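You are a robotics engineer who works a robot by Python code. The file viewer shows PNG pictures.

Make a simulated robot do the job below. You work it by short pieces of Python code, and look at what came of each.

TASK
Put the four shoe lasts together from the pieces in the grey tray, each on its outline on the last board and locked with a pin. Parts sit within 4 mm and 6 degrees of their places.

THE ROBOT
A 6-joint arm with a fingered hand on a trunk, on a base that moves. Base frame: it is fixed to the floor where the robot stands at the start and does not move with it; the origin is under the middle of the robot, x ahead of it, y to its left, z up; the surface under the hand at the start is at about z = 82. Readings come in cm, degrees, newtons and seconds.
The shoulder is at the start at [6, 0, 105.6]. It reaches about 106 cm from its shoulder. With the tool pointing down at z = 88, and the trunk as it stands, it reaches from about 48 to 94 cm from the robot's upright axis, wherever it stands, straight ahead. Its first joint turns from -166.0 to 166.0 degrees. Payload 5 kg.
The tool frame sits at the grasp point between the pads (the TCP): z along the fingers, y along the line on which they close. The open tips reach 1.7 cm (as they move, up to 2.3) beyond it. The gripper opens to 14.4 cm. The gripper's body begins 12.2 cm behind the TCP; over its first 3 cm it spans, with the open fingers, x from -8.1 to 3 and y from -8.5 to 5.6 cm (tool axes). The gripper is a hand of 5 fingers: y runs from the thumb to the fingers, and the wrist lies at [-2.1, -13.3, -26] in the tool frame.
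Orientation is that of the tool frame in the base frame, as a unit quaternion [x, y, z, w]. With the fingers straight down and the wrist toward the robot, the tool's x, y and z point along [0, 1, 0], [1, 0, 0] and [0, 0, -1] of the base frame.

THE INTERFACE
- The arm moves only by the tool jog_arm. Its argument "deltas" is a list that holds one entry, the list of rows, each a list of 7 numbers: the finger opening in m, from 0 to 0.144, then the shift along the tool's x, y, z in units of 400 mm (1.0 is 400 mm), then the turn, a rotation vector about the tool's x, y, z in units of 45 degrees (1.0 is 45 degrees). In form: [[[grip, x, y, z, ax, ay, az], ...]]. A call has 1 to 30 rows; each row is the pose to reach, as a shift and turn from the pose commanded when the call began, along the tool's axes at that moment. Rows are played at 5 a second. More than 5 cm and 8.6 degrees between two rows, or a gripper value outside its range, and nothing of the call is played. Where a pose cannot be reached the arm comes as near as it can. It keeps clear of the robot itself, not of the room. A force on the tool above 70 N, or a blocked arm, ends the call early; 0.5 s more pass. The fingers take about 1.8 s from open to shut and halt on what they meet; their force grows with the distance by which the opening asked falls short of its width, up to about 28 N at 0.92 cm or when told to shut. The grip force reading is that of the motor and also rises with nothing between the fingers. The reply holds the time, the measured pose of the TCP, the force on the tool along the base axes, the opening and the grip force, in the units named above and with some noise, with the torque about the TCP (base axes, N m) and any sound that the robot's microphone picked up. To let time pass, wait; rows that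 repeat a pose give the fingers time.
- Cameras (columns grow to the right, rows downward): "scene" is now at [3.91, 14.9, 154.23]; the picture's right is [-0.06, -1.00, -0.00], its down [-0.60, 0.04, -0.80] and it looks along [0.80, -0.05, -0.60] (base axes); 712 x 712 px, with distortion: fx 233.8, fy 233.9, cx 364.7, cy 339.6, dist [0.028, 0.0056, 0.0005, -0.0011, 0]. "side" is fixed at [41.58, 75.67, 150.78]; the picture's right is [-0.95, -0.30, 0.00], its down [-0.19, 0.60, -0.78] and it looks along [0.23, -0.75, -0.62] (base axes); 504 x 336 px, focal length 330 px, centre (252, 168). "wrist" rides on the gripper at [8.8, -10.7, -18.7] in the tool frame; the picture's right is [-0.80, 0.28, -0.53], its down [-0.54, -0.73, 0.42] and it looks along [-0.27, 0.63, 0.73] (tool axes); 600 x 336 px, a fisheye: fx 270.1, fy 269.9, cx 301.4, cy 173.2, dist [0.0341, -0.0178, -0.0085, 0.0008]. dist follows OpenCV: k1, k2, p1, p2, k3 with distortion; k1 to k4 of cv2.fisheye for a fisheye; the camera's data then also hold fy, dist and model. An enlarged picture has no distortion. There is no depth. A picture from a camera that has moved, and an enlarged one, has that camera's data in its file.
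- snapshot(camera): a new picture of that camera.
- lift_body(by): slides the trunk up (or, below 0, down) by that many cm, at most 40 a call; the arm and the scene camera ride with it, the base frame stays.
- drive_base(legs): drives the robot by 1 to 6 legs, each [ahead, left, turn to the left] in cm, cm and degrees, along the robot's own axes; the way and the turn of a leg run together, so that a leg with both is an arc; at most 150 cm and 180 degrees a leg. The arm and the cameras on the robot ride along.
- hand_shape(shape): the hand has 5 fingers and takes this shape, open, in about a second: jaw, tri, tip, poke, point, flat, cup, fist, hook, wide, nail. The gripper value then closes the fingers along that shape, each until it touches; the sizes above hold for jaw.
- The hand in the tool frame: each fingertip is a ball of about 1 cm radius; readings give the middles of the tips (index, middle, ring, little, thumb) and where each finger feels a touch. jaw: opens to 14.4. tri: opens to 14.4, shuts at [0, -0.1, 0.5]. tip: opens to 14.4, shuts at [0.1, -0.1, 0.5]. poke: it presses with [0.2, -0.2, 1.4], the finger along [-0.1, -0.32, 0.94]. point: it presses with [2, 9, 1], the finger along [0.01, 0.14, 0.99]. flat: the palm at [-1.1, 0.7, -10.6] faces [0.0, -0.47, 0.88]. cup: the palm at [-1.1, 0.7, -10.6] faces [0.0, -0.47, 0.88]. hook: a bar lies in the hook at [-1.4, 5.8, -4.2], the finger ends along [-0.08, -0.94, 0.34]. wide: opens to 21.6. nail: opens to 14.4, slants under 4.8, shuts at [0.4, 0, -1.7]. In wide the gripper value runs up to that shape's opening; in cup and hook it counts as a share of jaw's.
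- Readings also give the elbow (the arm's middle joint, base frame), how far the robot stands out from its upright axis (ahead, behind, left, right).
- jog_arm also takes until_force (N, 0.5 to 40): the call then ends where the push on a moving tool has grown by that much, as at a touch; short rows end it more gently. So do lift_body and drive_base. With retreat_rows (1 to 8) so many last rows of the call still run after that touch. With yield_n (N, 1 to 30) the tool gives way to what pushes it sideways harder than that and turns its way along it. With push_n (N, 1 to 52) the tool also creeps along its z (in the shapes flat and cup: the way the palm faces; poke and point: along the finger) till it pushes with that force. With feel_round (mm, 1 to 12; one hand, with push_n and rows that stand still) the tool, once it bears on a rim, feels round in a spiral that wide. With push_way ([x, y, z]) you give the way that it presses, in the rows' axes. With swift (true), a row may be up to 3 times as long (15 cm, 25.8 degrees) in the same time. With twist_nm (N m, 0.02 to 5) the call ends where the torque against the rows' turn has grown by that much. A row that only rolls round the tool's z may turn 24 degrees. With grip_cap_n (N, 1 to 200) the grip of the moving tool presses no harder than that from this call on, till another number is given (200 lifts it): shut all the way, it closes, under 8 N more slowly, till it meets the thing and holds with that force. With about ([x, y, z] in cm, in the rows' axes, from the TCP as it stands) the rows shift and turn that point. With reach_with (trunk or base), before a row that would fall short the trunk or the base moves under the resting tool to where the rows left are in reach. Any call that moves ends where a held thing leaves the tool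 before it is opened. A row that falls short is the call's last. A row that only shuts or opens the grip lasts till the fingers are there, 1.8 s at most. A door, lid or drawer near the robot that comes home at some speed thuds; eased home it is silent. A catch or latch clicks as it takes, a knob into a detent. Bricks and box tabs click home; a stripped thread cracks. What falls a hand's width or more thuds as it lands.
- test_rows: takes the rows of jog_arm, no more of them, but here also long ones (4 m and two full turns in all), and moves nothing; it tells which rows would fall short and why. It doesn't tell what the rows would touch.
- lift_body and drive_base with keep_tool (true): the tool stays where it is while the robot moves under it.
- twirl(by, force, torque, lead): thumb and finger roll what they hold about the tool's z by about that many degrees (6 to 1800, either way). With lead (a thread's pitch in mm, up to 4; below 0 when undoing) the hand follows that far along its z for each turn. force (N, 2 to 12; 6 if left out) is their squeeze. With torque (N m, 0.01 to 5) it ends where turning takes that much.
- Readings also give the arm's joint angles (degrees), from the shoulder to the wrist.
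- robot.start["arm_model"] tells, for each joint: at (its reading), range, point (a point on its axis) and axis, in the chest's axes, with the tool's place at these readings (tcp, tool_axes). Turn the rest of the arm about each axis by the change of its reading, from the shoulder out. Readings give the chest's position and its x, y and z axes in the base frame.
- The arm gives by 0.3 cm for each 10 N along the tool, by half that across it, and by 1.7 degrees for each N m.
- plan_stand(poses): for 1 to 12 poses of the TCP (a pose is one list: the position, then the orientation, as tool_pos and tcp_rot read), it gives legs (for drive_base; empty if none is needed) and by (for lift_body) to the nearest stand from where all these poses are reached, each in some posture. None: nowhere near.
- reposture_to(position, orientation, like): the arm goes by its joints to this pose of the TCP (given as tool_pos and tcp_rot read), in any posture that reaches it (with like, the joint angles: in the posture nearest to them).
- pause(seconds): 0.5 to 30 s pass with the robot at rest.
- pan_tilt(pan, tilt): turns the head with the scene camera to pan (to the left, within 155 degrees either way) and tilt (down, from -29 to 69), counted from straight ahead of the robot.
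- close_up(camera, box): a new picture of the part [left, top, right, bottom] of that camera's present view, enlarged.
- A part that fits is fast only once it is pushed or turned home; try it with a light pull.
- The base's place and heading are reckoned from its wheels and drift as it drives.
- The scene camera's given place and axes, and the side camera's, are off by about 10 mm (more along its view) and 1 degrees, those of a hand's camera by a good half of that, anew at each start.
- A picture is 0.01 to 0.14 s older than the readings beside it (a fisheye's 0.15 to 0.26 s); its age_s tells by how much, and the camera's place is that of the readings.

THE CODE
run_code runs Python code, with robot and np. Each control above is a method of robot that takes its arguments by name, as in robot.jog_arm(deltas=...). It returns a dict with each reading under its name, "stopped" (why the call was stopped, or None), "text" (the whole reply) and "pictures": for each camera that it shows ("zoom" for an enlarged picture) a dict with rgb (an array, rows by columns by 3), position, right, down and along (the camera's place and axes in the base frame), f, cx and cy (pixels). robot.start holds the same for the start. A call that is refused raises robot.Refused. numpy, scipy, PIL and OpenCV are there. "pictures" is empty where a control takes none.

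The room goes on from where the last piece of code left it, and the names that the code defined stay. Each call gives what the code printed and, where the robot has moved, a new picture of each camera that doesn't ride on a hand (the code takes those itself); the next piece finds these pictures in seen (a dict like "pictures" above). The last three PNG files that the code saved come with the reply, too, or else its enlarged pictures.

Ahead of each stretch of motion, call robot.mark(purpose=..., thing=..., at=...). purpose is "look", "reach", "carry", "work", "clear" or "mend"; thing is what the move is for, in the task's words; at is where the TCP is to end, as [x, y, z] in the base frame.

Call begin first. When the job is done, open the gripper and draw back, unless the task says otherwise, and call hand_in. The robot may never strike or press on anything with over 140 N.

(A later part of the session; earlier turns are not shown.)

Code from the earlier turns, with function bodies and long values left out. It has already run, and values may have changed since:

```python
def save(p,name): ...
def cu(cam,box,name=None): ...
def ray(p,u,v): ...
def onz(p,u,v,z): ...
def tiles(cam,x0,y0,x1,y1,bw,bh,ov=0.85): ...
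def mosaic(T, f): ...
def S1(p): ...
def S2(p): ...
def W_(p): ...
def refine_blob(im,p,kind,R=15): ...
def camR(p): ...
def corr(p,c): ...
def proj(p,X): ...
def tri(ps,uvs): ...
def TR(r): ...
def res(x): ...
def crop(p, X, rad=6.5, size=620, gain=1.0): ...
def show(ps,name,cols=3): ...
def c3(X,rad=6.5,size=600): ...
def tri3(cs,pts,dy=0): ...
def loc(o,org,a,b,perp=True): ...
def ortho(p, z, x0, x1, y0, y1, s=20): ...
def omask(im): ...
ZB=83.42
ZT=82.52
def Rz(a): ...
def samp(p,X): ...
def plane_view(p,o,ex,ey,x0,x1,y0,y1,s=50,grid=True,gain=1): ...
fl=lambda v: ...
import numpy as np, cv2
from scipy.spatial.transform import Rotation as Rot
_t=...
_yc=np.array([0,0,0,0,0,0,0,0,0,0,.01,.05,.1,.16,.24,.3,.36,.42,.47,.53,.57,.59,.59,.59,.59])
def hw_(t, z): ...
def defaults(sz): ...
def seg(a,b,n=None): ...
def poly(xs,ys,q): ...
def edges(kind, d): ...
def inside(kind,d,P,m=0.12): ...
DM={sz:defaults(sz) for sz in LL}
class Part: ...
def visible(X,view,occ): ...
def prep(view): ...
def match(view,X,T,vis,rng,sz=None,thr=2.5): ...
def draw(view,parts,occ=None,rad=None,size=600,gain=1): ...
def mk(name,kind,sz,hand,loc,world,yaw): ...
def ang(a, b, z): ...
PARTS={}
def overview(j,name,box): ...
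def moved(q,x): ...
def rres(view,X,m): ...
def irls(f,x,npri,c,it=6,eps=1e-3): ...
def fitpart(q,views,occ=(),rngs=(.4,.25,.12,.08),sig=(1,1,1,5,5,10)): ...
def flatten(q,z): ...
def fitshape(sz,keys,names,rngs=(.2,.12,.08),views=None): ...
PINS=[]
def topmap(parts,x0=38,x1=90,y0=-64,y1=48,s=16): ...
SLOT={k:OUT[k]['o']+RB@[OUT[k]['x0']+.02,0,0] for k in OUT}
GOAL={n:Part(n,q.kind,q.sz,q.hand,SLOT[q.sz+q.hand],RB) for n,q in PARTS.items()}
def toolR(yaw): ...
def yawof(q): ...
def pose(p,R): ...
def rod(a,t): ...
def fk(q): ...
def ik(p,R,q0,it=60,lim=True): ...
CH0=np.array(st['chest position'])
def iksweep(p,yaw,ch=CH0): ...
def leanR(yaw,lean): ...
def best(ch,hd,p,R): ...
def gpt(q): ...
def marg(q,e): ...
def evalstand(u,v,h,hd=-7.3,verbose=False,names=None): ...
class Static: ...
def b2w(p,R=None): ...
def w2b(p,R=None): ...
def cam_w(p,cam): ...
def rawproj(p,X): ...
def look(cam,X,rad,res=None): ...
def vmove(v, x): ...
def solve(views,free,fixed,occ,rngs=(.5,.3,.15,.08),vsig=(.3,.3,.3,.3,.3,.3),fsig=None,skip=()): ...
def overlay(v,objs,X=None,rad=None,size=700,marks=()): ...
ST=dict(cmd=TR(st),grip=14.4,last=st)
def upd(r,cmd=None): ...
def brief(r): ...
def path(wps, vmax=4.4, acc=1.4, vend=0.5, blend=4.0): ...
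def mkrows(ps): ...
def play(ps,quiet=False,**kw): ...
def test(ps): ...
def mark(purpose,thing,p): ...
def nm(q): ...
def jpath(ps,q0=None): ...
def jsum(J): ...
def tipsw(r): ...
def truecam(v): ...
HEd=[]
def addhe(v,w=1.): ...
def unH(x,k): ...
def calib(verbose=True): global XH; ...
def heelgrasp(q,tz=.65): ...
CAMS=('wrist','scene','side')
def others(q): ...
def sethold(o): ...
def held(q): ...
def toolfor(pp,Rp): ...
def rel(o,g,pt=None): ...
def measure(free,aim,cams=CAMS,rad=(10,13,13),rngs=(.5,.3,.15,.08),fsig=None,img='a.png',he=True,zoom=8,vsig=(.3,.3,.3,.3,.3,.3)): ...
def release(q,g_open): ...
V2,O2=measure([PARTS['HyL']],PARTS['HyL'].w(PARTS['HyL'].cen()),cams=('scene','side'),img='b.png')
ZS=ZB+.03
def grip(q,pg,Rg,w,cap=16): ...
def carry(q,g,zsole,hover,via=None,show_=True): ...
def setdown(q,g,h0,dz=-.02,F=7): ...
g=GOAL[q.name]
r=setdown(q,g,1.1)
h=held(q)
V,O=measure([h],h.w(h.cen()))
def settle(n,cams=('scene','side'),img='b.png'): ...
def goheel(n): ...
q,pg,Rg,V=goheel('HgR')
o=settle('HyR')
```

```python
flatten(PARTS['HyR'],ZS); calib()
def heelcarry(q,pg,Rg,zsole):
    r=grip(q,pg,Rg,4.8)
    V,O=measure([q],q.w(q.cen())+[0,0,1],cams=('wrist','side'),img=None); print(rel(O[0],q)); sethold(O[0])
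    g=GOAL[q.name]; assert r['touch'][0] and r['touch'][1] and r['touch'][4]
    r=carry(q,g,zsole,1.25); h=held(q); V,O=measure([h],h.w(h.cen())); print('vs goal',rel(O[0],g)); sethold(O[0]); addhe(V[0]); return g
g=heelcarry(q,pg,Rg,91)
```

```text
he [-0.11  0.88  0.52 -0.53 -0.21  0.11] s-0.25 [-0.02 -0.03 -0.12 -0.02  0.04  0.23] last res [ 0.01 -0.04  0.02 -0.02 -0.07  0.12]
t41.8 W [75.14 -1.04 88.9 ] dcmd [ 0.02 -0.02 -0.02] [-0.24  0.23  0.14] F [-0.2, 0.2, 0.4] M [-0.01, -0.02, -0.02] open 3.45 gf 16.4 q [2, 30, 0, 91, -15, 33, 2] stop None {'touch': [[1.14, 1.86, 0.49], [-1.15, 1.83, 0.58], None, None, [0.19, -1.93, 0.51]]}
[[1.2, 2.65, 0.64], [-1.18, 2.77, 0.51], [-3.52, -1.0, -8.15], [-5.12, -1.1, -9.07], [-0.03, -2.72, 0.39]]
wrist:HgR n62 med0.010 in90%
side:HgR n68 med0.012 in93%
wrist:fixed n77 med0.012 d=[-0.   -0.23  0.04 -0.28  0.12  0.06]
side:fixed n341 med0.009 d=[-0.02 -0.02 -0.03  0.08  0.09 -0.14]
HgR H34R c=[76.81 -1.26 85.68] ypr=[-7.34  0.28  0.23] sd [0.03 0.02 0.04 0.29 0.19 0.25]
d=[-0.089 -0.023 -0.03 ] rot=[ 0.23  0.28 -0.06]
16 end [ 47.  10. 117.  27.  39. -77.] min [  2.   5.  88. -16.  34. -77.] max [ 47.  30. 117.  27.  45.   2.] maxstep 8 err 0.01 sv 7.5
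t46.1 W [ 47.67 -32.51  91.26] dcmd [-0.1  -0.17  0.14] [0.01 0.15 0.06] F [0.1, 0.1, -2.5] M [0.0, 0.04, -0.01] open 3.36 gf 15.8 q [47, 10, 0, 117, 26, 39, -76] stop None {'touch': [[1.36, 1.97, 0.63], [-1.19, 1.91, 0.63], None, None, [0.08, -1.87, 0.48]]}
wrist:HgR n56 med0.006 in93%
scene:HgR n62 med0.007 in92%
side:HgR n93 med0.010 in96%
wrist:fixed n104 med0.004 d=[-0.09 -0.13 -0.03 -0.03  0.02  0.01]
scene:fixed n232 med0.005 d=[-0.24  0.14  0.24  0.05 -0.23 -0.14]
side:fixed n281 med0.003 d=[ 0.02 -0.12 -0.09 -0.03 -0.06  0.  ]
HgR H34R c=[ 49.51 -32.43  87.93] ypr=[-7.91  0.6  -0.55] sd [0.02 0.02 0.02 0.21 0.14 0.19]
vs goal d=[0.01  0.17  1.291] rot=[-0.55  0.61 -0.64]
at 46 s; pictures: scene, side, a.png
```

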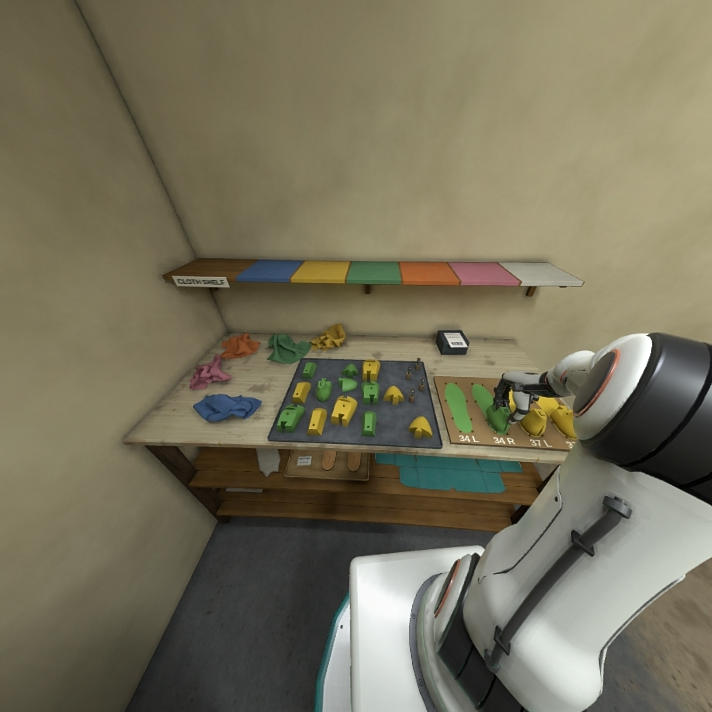

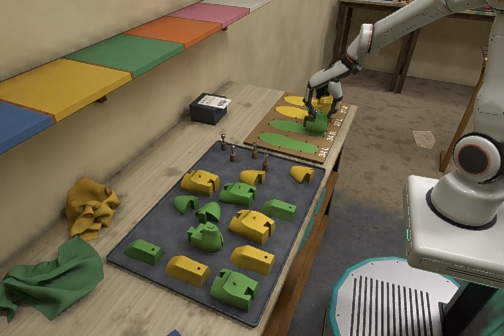

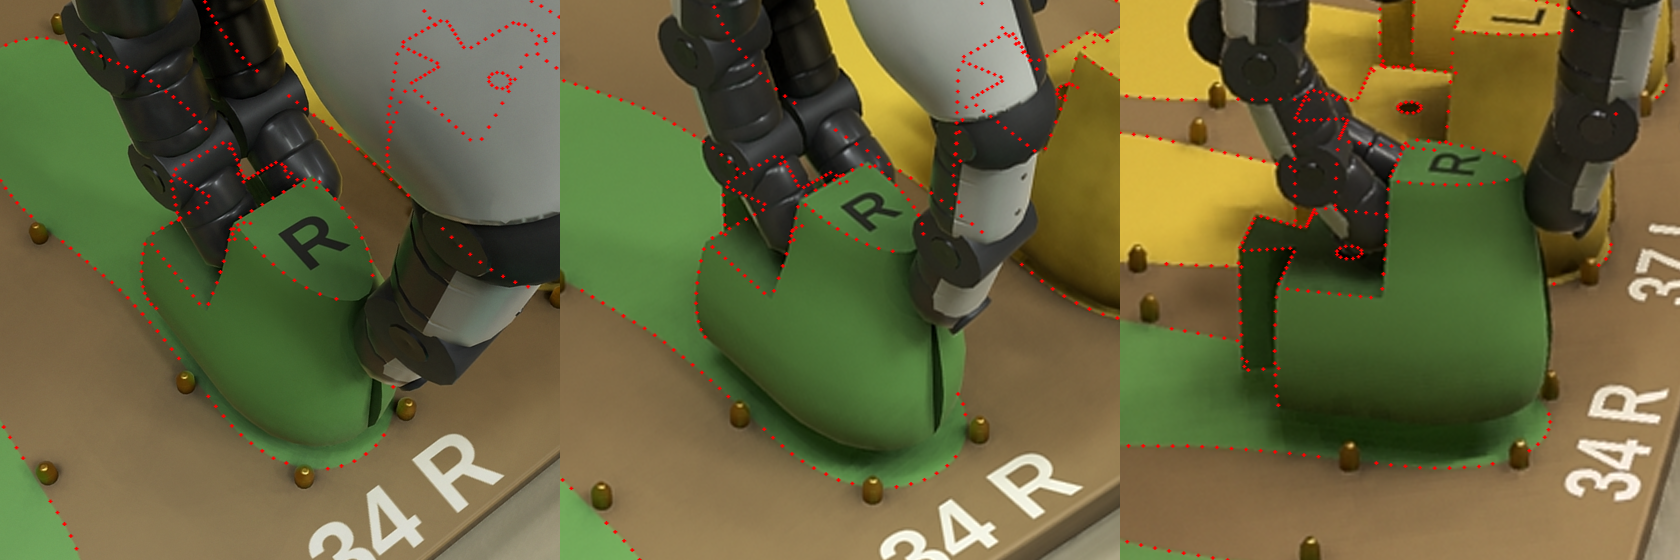

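```python
r=setdown(q,moved(g,np.array([0,0,0,0,0,-.3])),1.1)
h=held(q); V,O=measure([h],h.w(h.cen()),img=None); print('vs goal',rel(O[0],g)); PARTS[q.name]=O[0]; addhe(V[0])
e=g.R.T@(O[0].w(q.cen())-g.w(q.cen()))
if np.abs(e[:2]).max()<.15 and abs(e[2])<.12:
    release(q,6.0); calib(); q,pg,Rg,V=goheel('HgL'); o=settle('HgR')
```

```text
t47.7 W [ 47.75 -32.47  89.87] dcmd [0.05 0.07 0.08] [ 0.15  0.13 -0.23] F [-0.1, -0.4, -1.6] M [0.03, 0.04, 0.02] open 3.36 gf 16.5 q [48, 11, 0, 117, 30, 38, -80] stop None {'touch': [[1.27, 1.87, 0.69], [-1.32, 1.85, 0.66], None, None, [0.06, -1.87, 0.49]]}
wrist:HgR n60 med0.008 in85%
scene:HgR n60 med0.006 in93%
side:HgR n92 med0.010 in96%
wrist:fixed n93 med0.002 d=[-0.05  0.09  0.01  0.    0.02  0.01]
scene:fixed n215 med0.004 d=[-0.21  0.15  0.24  0.04 -0.19 -0.18]
side:fixed n271 med0.004 d=[ 0.01 -0.11 -0.07 -0.02 -0.03  0.01]
HgR H34R c=[ 49.5  -32.47  86.63] ypr=[-7.91  0.26  0.19] sd [0.02 0.02 0.02 0.21 0.14 0.18]
vs goal d=[ 0.01   0.124 -0.01 ] rot=[ 0.19  0.26 -0.65]
he [-0.1   0.91  0.56 -0.52 -0.21  0.09] s-0.24 [-0.04 -0.01 -0.1  -0.02  0.05  0.21] last res [ 0.02 -0.09 -0.01 -0.01 -0.02 -0.01]
21 end [-29.  27.  96. -42.  41.  48.] min [-29.  -4.  94. -42.  32. -80.] max [ 48.  27. 124.  29.  47.  48.] maxstep 11 err 0.00 sv 6.3
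t54.9 W [66.   27.59 88.78] dcmd [ 0.04  0.01 -0.14] [-0.09  0.23 -0.22] F [0.5, -0.1, 0.4] M [-0.01, 0.0, -0.01] open 6.08 gf 0.2 q [-28, 27, 0, 96, -42, 41, 48] stop None {}
[[1.28, 4.05, 0.56], [-1.26, 4.09, 0.61], [-3.53, -1.03, -7.86], [-5.12, -1.04, -8.83], [0.0, -4.2, 0.4]]
wrist:HgL n71 med0.006 in92%
side:HgL n87 med0.005 in93%
wrist:fixed n120 med0.011 d=[ 0.06 -0.14  0.06 -0.06 -0.04  0.06]
side:fixed n414 med0.009 d=[ 0.01 -0.02 -0.03 -0.02 -0.01  0.  ]
HgL H34L c=[67.76 27.32 85.66] ypr=[-7.2   0.06  0.16] sd [0.02 0.02 0.04 0.24 0.17 0.22]
d=[ 0.02  -0.026 -0.051] rot=[0.16 0.06 0.08]
scene:HgR n86 med0.005 in98%
scene:fixed n320 med0.005 d=[-0.19  0.11  0.2   0.   -0.18 -0.18]
side:fixed n65 med0.016 d=[-0.03 -0.1  -0.19  0.48 -0.14 -0.1 ]
HgR H34R c=[ 49.61 -32.57  86.47] ypr=[-7.38  0.05 -0.01] sd [0.24 0.24 0.33 0.37 0.32 0.34]
placed HgR d=[ 0.128  0.038 -0.164] rot=[-0.01  0.05 -0.12]
at 55 s; pictures: scene, side, a.png, b.png
```

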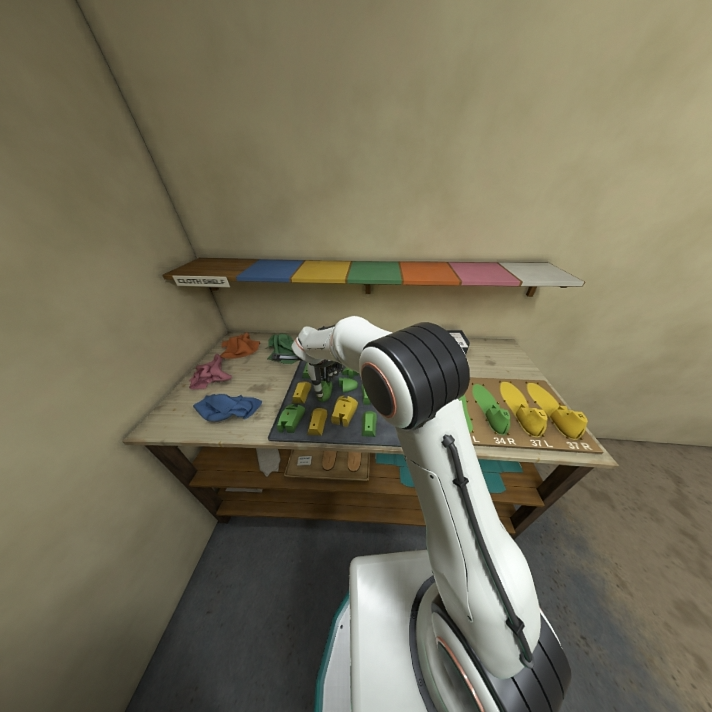

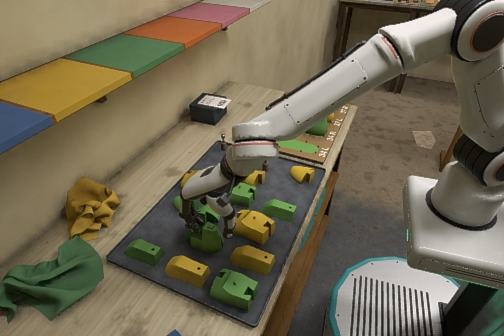

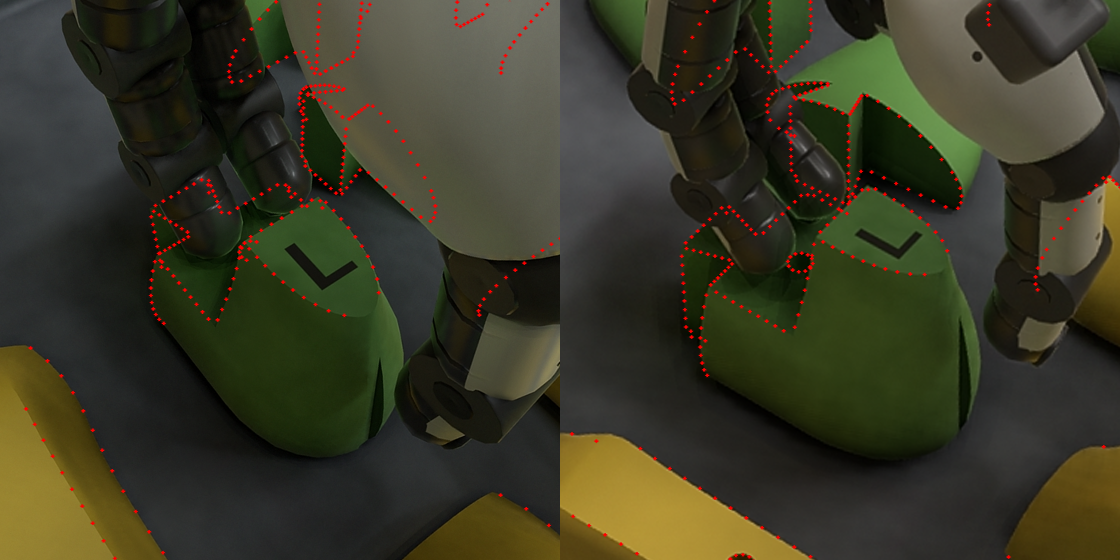

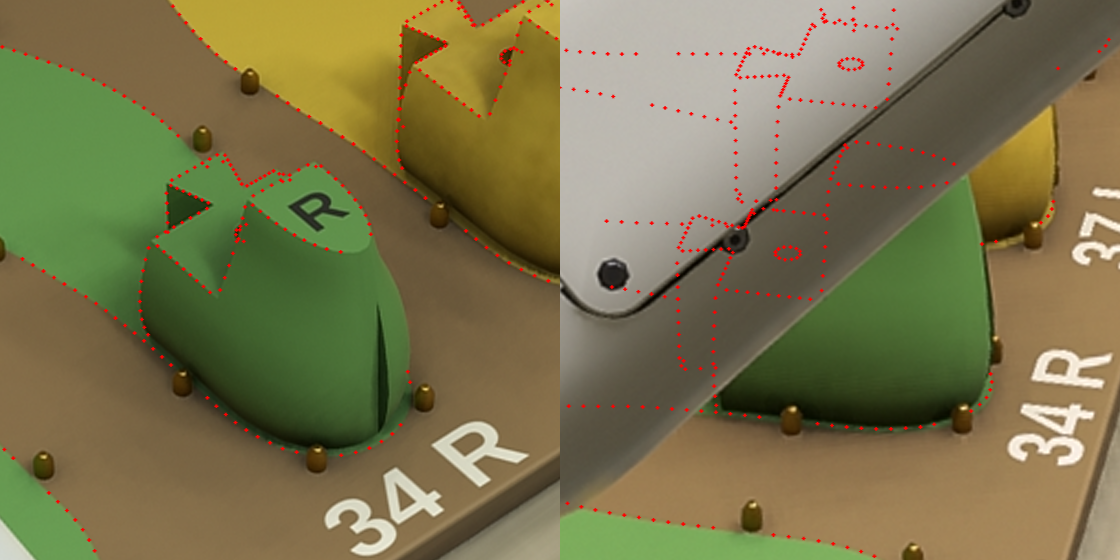

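```python
_addhe=addhe
def addhe(v,w=1.): _addhe(v,w); HEd[-1]['cmd']=(ST['cmd'][0].copy(),ST['cmd'][1].copy()); HEd[-1]['t']=ST['last']['t']
def settle(n,cams=('scene','side'),img='b.png',flat=True):
    q=PARTS[n].copy()
    if flat: flatten(q,ZS+(DM[q.sz]['hs'] if q.kind=='B' else 0))
    V,O=measure([q],q.w(q.cen()),cams=cams,img=img,rngs=(.3,.15,.08),fsig=[(1,1,.02,.1,.1,5)] if flat else None); print('placed',n,rel(O[0],GOAL[n])); PARTS[n]=O[0]; return O[0]
o=settle('HgR',cams=('scene',),img=None); calib()
g=heelcarry(q,pg,Rg,90.5)
```

```text
scene:HgR n86 med0.005 in98%
scene:fixed n322 med0.005 d=[-0.19  0.11  0.21  0.01 -0.18 -0.18]
HgR H34R c=[ 49.49 -32.45  86.64] ypr=[-7.42  0.01 -0.01] sd [0.03 0.02 0.02 0.1  0.09 0.24]
placed HgR d=[-0.004  0.142 -0.001] rot=[-0.01  0.01 -0.16]
he [-0.09  0.9   0.54 -0.5  -0.19  0.06] s-0.28 [-0.05 -0.02 -0.11  0.    0.06  0.18] last res [-0.04  0.1  -0.04  0.06  0.04 -0.05]
t57.6 W [65.91 27.48 88.86] dcmd [-0.05 -0.1  -0.06] [ 0.01  0.15 -0.25] F [0.4, -0.4, 0.1] M [0.0, -0.06, -0.01] open 3.06 gf 15.6 q [-29, 27, 0, 96, -42, 41, 48] stop None {'touch': [[1.28, 1.66, 0.7], [-1.2, 1.84, 0.6], None, None, [-0.06, -2.0, 0.5]]}
[[1.34, 2.4, 0.61], [-1.22, 2.64, 0.63], [-3.47, -0.94, -8.63], [-5.1, -1.0, -9.46], [0.09, -2.89, 0.39]]
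wrist:HgL n70 med0.007 in87%
side:HgL n76 med0.007 in97%
wrist:fixed n117 med0.013 d=[ 0.1  -0.14 -0.01  0.01  0.05  0.06]
side:fixed n388 med0.009 d=[ 0.01 -0.03 -0.04 -0.03  0.01 -0.01]
HgL H34L c=[67.72 27.36 85.62] ypr=[-5.62  0.15 -0.05] sd [0.02 0.03 0.04 0.24 0.16 0.21]
d=[-0.029  0.001 -0.088] rot=[-0.06  0.15  1.66]
18 end [ 34.   1. 128.  23.  30. -57.] min [-29.  -6.  93. -42.  30. -57.] max [ 34.  27. 128.  23.  49.  47.] maxstep 11 err 0.00 sv 5.9
t62.2 W [ 49.2  -21.11  91.31] dcmd [0.05 0.02 0.12] [-0.25  0.33  0.18] F [-0.1, -0.3, -1.7] M [-0.01, 0.01, 0.03] open 2.98 gf 16.0 q [34, 0, 0, 128, 21, 30, -55] stop None {'touch': [[1.36, 1.73, 0.68], [-1.13, 1.8, 0.52], None, None, [0.19, -2.08, 0.52]]}
wrist:HgL n72 med0.009 in90%
scene:HgL n66 med0.011 in92%
side:HgL n90 med0.008 in99%
wrist:fixed n67 med0.006 d=[-0.02 -0.07 -0.04 -0.28  0.07 -0.12]
scene:fixed n222 med0.006 d=[-0.15  0.11  0.25  0.02 -0.21 -0.15]
side:fixed n324 med0.005 d=[ 0.01 -0.01 -0.01 -0.02 -0.   -0.01]
HgL H34L c=[ 50.79 -21.18  88.16] ypr=[-8.35  1.59 -0.77] sd [0.01 0.02 0.02 0.23 0.13 0.19]
vs goal d=[-0.149  0.203  1.526] rot=[-0.76  1.59 -1.08]
at 62 s; pictures: scene, side, a.png
```

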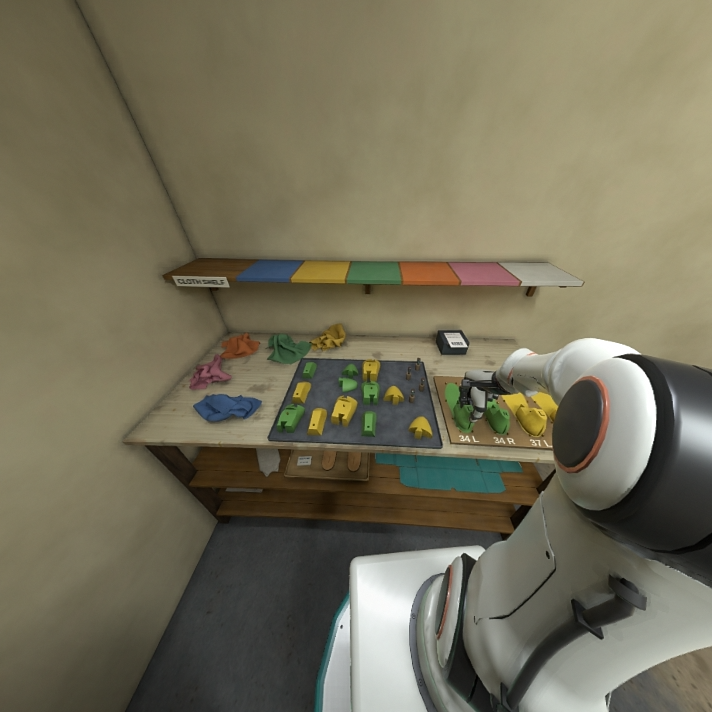

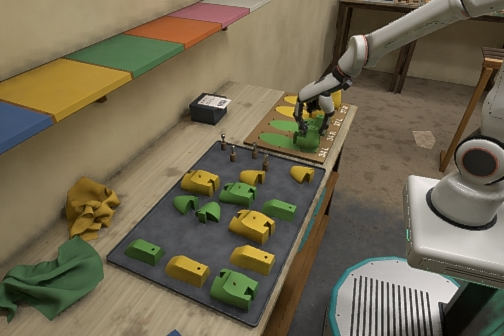

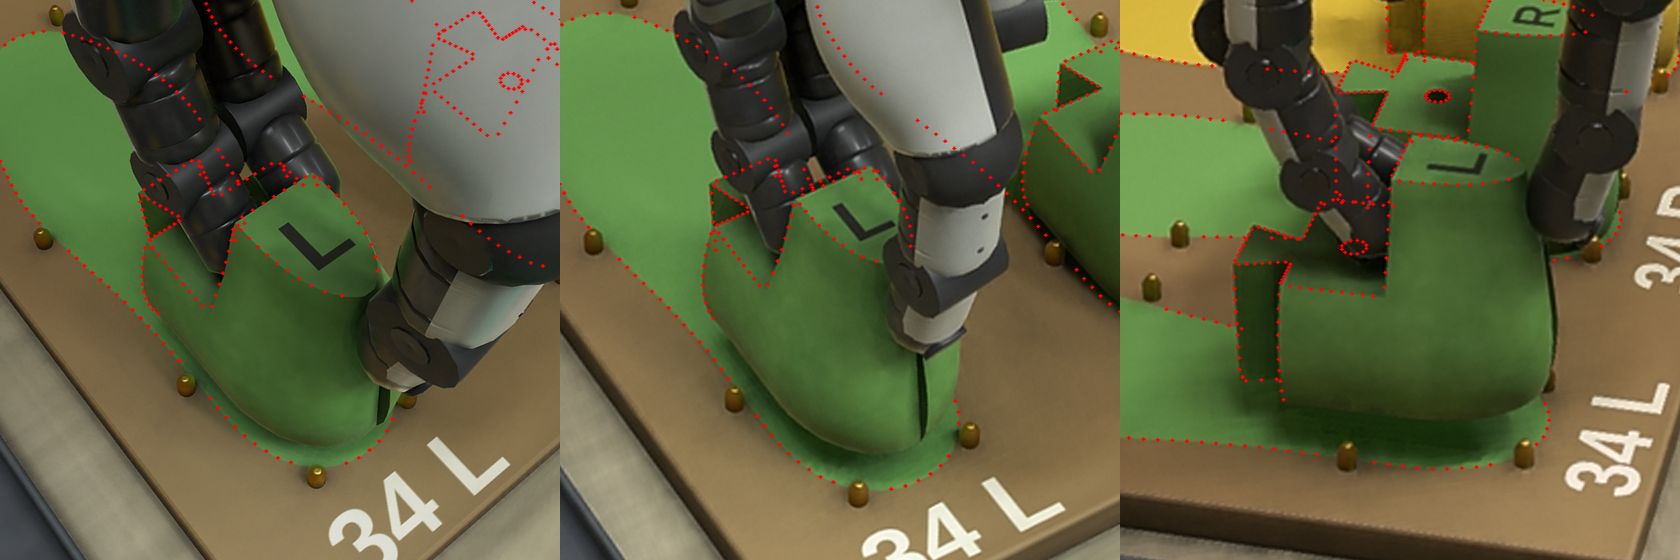

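```python
r=setdown(q,moved(g,np.array([0,-.08,0,0,0,-.2])),1.2)
h=held(q); V,O=measure([h],h.w(h.cen()),img=None); print('vs goal',rel(O[0],g)); PARTS[q.name]=O[0]; addhe(V[0])
# tracking error of the tool: registered camera vs commanded pose
CW=np.array([8.8,-10.7,-18.7])
def toolfromcam(h):
    raw=h['raw']; return h
for h in HEd[-3:]:
    pc,Rc=b2w(*h['cmd']); print((Rc.T@(h['p']-pc)).round(2),np.degrees(Rot.from_matrix(Rc.T@h['R']).as_rotvec()).round(2))
print(ST['last']['text'])
```

```text
t63.8 W [ 49.29 -21.47  89.67] dcmd [0.11 0.02 0.08] [-0.1   0.   -0.18] F [0.9, -0.4, 1.9] M [0.02, 0.08, 0.01] open 2.98 gf 15.8 q [35, 2, 0, 129, 32, 28, -66] stop None {'touch': [[1.3, 1.74, 0.68], [-1.18, 1.76, 0.6], None, None, [0.08, -2.13, 0.53]]}
wrist:HgL n74 med0.005 in89%
scene:HgL n67 med0.007 in96%
side:HgL n93 med0.011 in95%
wrist:fixed n60 med0.002 d=[-0.02 -0.06 -0.03  0.06  0.09  0.04]
scene:fixed n208 med0.004 d=[-0.18  0.15  0.3  -0.01 -0.14 -0.19]
side:fixed n314 med0.005 d=[ 0.01 -0.01 -0.01 -0.02 -0.   -0.02]
HgL H34L c=[ 50.92 -21.42  86.66] ypr=[-7.2  -0.05  0.25] sd [0.01 0.02 0.02 0.23 0.13 0.18]
vs goal d=[ 0.014 -0.015  0.022] rot=[ 0.25 -0.05  0.06]
Traceback (most recent call last):
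  File "code42", line 9, in <module>
    pc,Rc=b2w(*h['cmd']); print((Rc.T@(h['p']-pc)).round(2),np.degrees(Rot.from_matrix(Rc.T@h['R']).as_rotvec()).round(2))
               ~^^^^^^^
KeyError: 'cmd'
at 64 s; pictures: scene, side, 379_zoom.png, 381_zoom.png, 382_zoom.png
```

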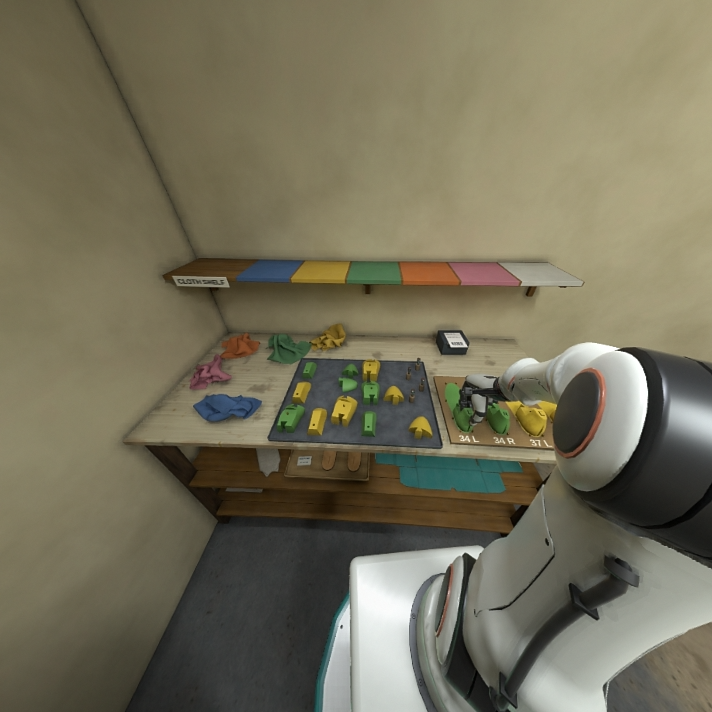

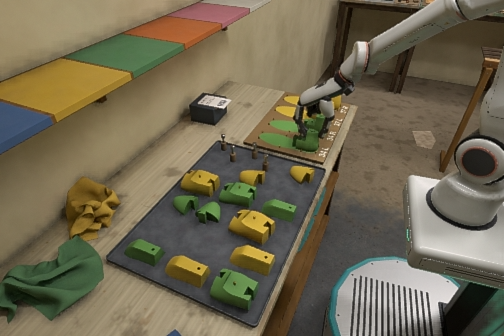

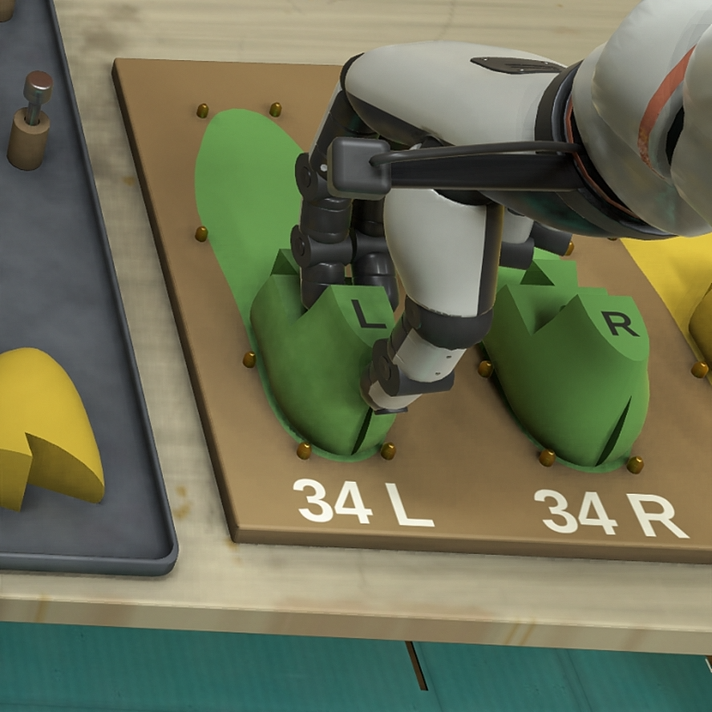

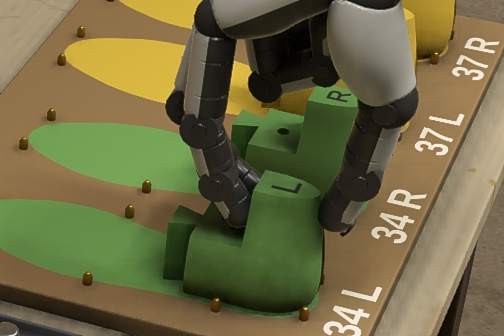

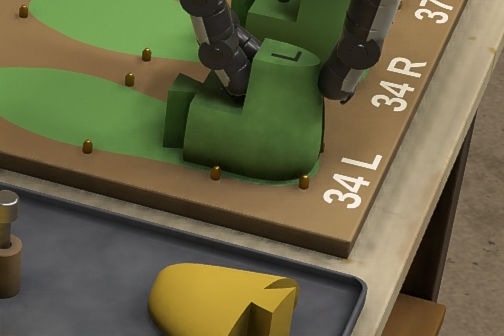

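```python
from scipy.spatial import cKDTree
from scipy.ndimage import binary_erosion
CLOUD={}
def cloud(q):
    k=(q.kind,q.sz)
    if k not in CLOUD:
        G=np.stack(np.meshgrid(np.arange(-.2,25,.12),np.arange(-4.6,4.8,.08),np.arange(.01,8.1,.12),indexing='ij'),-1); m=inside(q.kind,DM[q.sz],G,0); CLOUD[k]=G[m&~binary_erosion(m)]; print(k,'com',G[m].mean(0).round(2),'vol',round(m.sum()*.12*.08*.12))
    return q.w(CLOUD[k]*q.mir)
def handsph(op):
    S=[];y=op/2+.85
    for x in (1.27,-1.25):
        K=np.array([[x,y,.6,1.],[x,y+1.3,-1.2,1.1],[x,y+2.2,-4.9,1.15],[x,y+1,-9,1.3]])
        for i in range(3): S+=list(np.linspace(K[i],K[i+1],5))
    K=np.array([[0,-y-.1,.45,1.05],[0,-y-1.0,-1.65,1.15],[0,-y-1.85,-6.6,1.4]])
    for i in range(2): S+=list(np.linspace(K[i],K[i+1],5))
    S+=[[-3.5,-1,-7.9,1.2],[-5.1,-1.1,-8.6,1.2],[-3.8,2,-7.5,1.5],[-6,2,-8,1.5]]
    return np.array(S)
def clear(p,R,op,objs,pins=True):
    S=handsph(op); Xs=p+S[:,:3]@R.T; out={}
    for o in objs:
        if np.linalg.norm(o.w(o.cen())-p)>16: continue
        d=cKDTree(cloud(o)).query(Xs)[0]-S[:,3]; out[o.name]=round(float(d.min()),2)
    if pins:
        for i,c in enumerate(PINS):
            if c is None: continue
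            Pp=np.array([[c[0],c[1],z] for z in np.arange(ZT,88.3,.3)]); rr=np.where(Pp[:,2]<85.5,1,.75); out['pin%d'%i]=round(float((np.linalg.norm(Xs[:,None]-Pp[None],axis=2)-rr[None]-S[:,3:4]).min()),2)
    return {k:v for k,v in out.items() if v<1.2}
def grasp(q,dy=0,ln=0,x=None,z=None):
    d=DM[q.sz]; s=d['s']
    x=x or {'M':12.3*s,'T':d['xf']+d['lm']+.1+1.7*s,'B':9.2*s}[q.kind]; z=z or {'M':2.1*s,'T':1.3,'B':d['hs']+1.75*s}[q.kind]
    t=x/(24.55*s); w=2*float(hw_(t,np.array(z/s)))*s
    R=q.R@Rz(dy)@Rot.from_euler('y',-ln,degrees=True).as_matrix()@toolR(0)
    return q.w(np.array([x,np.interp(t,_t,_yc)*s,z])*q.mir)-R[:,2]*.55,R,w
gone=[]
for n in ['Mg2','Mg1','Bg1','Bg2','My1','My2','Ty2','Ty1','Tg1','Tg2','By2','By1']:
    q=PARTS[n]; p,R,w=grasp(q); op=w+(1.6 if q.kind!='B' else 2)
    cur=[(GOAL[m] if m in gone else PARTS[m]) for m in PARTS]
    a=clear(p,R,op,cur); p2,R2,_=grasp(GOAL[n]); b=clear(p2,R2,w+1.2,[o for o in cur if o.name!=n]); gone.append(n)
    print(n,'w',round(w,2),'pick',a,'place',b)
for n,opts in [('Mg2',[(0,0)]),('Mg1',[(0,0),(-5,0)]),('Bg1',[(0,15),(-10,15),(-10,20),(-15,20)]),('Bg2',[(0,0)]),('My1',[(0,0),(-8,0)])]:
    for dy,ln in opts:
        print(n,dy,ln,[ (lambda r:(r[0].round(0).tolist(),round(r[1],1)))(best(CH0,0,*grasp(k,dy,ln)[:2])) for k in (PARTS[n],GOAL[n])])
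```

```text
('M', '34') com [12.04  0.13  1.84] vol 203
('B', '37') com [9.46 0.03 5.82] vol 118
('H', '34') com [ 4.01 -0.03  2.6 ] vol 185
Mg2 w 6.43 pick {'Mg2': 0.5, 'By2': 1.13} place {}
('M', '37') com [13.25  0.14  2.02] vol 268
('T', '37') com [20.18  0.57  1.32] vol 97
('T', '34') com [18.35  0.54  1.21] vol 74
('B', '34') com [8.6  0.03 5.31] vol 88
('H', '37') com [ 4.35 -0.03  2.87] vol 243
Mg1 w 6.43 pick {'Mg1': 0.39, 'Ty1': -0.32} place {'Mg2': 1.05}
Bg1 w 3.35 pick {'Bg1': 0.61} place {'HgR': 0.73, 'Mg1': 0.71}
Bg2 w 3.35 pick {'My2': 0.53, 'Bg2': 0.65} place {'HgL': 0.77, 'Mg2': 0.72}
My1 w 7.06 pick {'My1': 0.51, 'Tg1': -0.4} place {'Mg1': 0.57, 'Bg1': 0.67}
My2 w 7.06 pick {'My2': 0.38, 'By2': 0.53} place {'My1': 0.51}
Ty2 w 7.03 pick {'Ty2': 0.34} place {'My2': 0.22, 'My1': 0.21}
Ty1 w 7.03 pick {'Ty1': 0.21, 'pin3': -0.67} place {'My2': 1.15, 'My1': 0.07, 'Ty2': 0.56}
Tg1 w 6.2 pick {'Tg1': 0.17} place {'Mg2': -0.02}
Tg2 w 6.2 pick {'Tg2': 0.3} place {'Mg1': 0.14, 'Mg2': 0.82, 'Tg1': 0.83}
By2 w 3.71 pick {'By2': 0.62} place {'HyR': 0.83, 'My2': 0.84}
By1 w 3.71 pick {'By1': 0.65} place {'HyL': 0.88, 'My1': 0.84}
Mg2 0 0 [([-26.0, 31.0, 98.0, 39.0, 47.0, -105.0], np.float64(0.0)), ([35.0, 41.0, 80.0, 4.0, 96.0, -158.0], np.float64(0.0))]
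Mg1 0 0 [([4.0, 36.0, 90.0, 24.0, 71.0, -131.0], np.float64(0.0)), ([43.0, 51.0, 62.0, -6.0, 110.0, -167.0], np.float64(0.0))]
Mg1 -5 0 [([4.0, 34.0, 93.0, 27.0, 66.0, -127.0], np.float64(0.0)), ([43.0, 49.0, 65.0, -2.0, 105.0, -162.0], np.float64(0.0))]
Bg1 0 15 [([-18.0, 58.0, 52.0, 24.0, 55.0, -106.0], np.float64(0.0)), ([48.0, 36.0, 84.0, 8.0, 96.0, -178.0], np.float64(0.0))]
Bg1 -10 15 [([-19.0, 55.0, 58.0, 24.0, 44.0, -92.0], np.float64(0.0)), ([49.0, 32.0, 89.0, 15.0, 87.0, -169.0], np.float64(0.0))]
Bg1 -10 20 [([-21.0, 52.0, 65.0, 27.0, 36.0, -94.0], np.float64(0.0)), ([50.0, 30.0, 94.0, 20.0, 83.0, -174.0], np.float64(0.0))]
Bg1 -15 20 [([-22.0, 51.0, 66.0, 24.0, 32.0, -85.0], np.float64(0.0)), ([50.0, 28.0, 97.0, 24.0, 79.0, -170.0], np.float64(0.0))]
Bg2 0 0 [([3.0, 20.0, 117.0, 33.0, 61.0, -136.0], np.float64(0.0)), ([36.0, 34.0, 85.0, 2.0, 98.0, -159.0], np.float64(0.0))]
My1 0 0 [([4.0, 58.0, 52.0, 14.0, 87.0, -125.0], np.float64(0.0)), ([49.0, 79.0, 12.0, -31.0, 149.0, -186.0], np.float64(0.1))]
My1 -8 0 [([4.0, 54.0, 59.0, 19.0, 77.0, -118.0], np.float64(0.0)), ([50.0, 68.0, 32.0, -15.0, 127.0, -169.0], np.float64(0.0))]
at 64 s; pictures: none, as the robot has not moved
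```

```python
q=PARTS['HgL']; release(q,6.0); calib()
def reach(q,pg,Rg,op,zup=None,ztr=None,via=[],cams=('wrist','side'),aimoff=(0,0,0),blend=4):
    p0,R0=b2w(*ST['cmd']); zup=zup or 95.; ztr=ztr or max(93.,pg[2]+6)
    ps=path([(np.r_[p0[:2],zup],R0,ST['grip'])]+via+[(np.r_[pg[:2],ztr],Rg,op),(pg,Rg,op)],blend=blend); J=jpath(ps); print(len(ps),jsum(J)); assert J[:,6].max()<.1 and np.abs(J[:,5]).max()<171 and J[:,2].max()<146
    mark('reach',nm(q),pg); r=play(ps); print(r['fingertips'])
    V,O=measure([q],q.w(q.cen())+aimoff,cams=cams,img=None,rngs=(.7,.4,.2,.08),fsig=[(.2,.2,.02,.1,.1,1)],vsig=(.5,.5,.5,.3,.3,.3)); print(rel(O[0],q)); addhe(V[0]); PARTS[q.name]=O[0]
    tw=tipsw(r); show([overlay(v,list(PARTS.values()),rad=8,size=560,marks=[(tw[i],1.) for i in (0,1,4)]) for v in V],'a.png',len(V)); return V
q=PARTS['Mg2']; pg,Rg,w=grasp(q,x=11.5); print(w)
V=reach(q,pg,Rg,w+1.8,zup=96.,cams=CAMS)
```

```text
he [-0.07  0.91  0.57 -0.51 -0.19  0.05] s-0.28 [-0.06 -0.   -0.09  0.    0.05  0.18] last res [ 0.02  0.04  0.03 -0.07 -0.08 -0.05]
6.519858083572009
20 end [ -26.   31.   98.   38.   47. -105.] min [ -26.   -7.   96.   21.   29. -105.] max [ 35.  31. 130.  38.  52. -60.] maxstep 7 err 0.00 sv 5.7
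t70.6 W [55.85 38.23 84.93] dcmd [-0.04 -0.01 -0.05] [-0.11  0.06 -0.  ] F [-0.8, -0.4, 2.7] M [0.12, 0.01, 0.03] open 8.38 gf 0.0 q [-26, 31, 0, 98, 38, 47, -105] stop None {'touch': [[1.87, 5.43, 1.69], None, None, None, None]}
[[1.21, 5.17, 0.62], [-1.19, 5.06, 0.55], [-3.4, -1.02, -7.89], [-5.14, -1.11, -8.78], [0.05, -5.31, 0.44]]
wrist:Mg2 n115 med0.004 in97%
scene:Mg2 n136 med0.006 in95%
side:Mg2 n109 med0.006 in97%
wrist:fixed n54 med0.010 d=[ 0.11 -0.2  -0.18  0.12  0.04 -0.08]
scene:fixed n79 med0.010 d=[ 0.1   0.09  0.21 -0.02  0.05 -0.21]
side:fixed n168 med0.006 d=[ 0.   -0.01 -0.   -0.01  0.   -0.01]
Mg2 M34L c=[56.25 38.27 84.53] ypr=[-7.34 -0.04  0.  ] sd [0.01 0.01 0.02 0.09 0.08 0.11]
d=[ 0.009 -0.004  0.001] rot=[ 0.   -0.04  0.04]
at 71 s; pictures: scene, side, a.png
```

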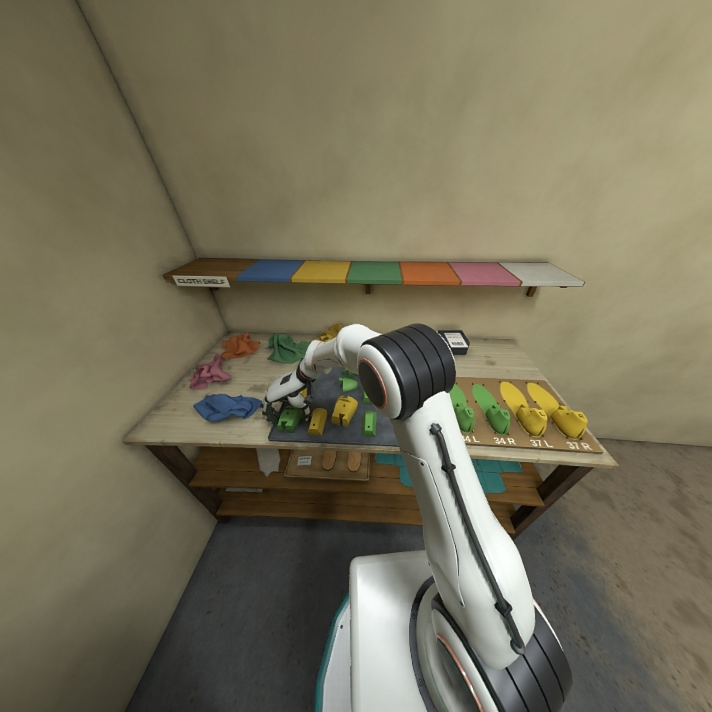

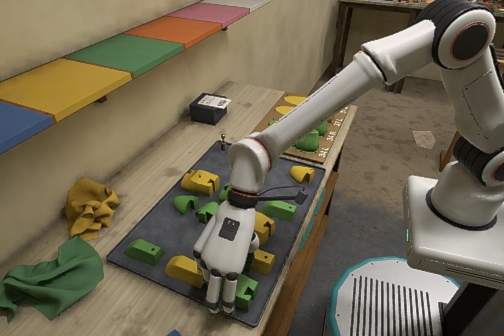

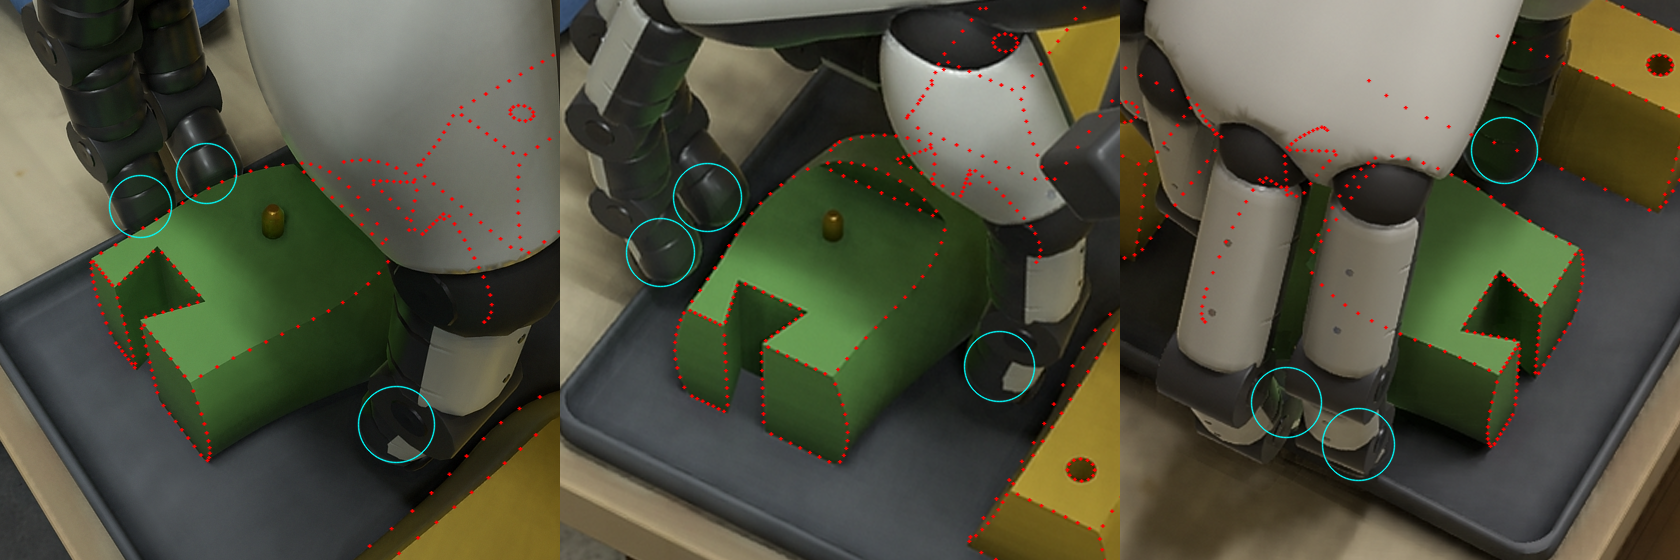

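```python
calib(); pg=pg+[0,0,.15]
r=grip(q,pg,Rg,w+.8,cap=18)
V,O=measure([q],q.w(q.cen())); print(rel(O[0],q)); sethold(O[0]); addhe(V[0])
```

```text
he [-0.09  0.97  0.43 -0.5  -0.22  0.07] s-0.29 [ 0.06 -0.06 -0.18 -0.03  0.05  0.17] last res [-0.03  0.02  0.13 -0.13 -0.02  0.08]
t71.8 W [56.05 38.35 84.95] dcmd [ 0.15  0.11 -0.18] [-0.14  0.17 -0.01] F [-0.5, 0.8, 0.6] M [0.05, -0.04, 0.0] open 6.08 gf 17.9 q [-26, 31, 0, 98, 38, 47, -104] stop None {'touch': [[1.1, 3.38, 0.73], [-1.21, 3.53, 0.7], None, None, [0.02, -2.96, 0.61]]}
[[1.2, 4.12, 0.48], [-1.19, 4.35, 0.48], [-3.47, -0.91, -8.8], [-5.1, -0.84, -9.69], [0.04, -3.75, 0.38]]
wrist:Mg2 n112 med0.004 in96%
scene:Mg2 n138 med0.007 in93%
side:Mg2 n110 med0.006 in96%
wrist:fixed n50 med0.011 d=[ 0.02  0.01 -0.06  0.17 -0.18  0.1 ]
scene:fixed n86 med0.010 d=[-0.09  0.13  0.42  0.04 -0.04 -0.17]
side:fixed n177 med0.005 d=[-0.   -0.    0.   -0.03 -0.05  0.01]
Mg2 M34L c=[56.26 38.39 84.55] ypr=[-8.04 -0.22 -0.16] sd [0.01 0.02 0.03 0.24 0.15 0.12]
d=[0.003 0.117 0.029] rot=[-0.16 -0.22 -0.66]
at 72 s; pictures: scene, side, a.png
```

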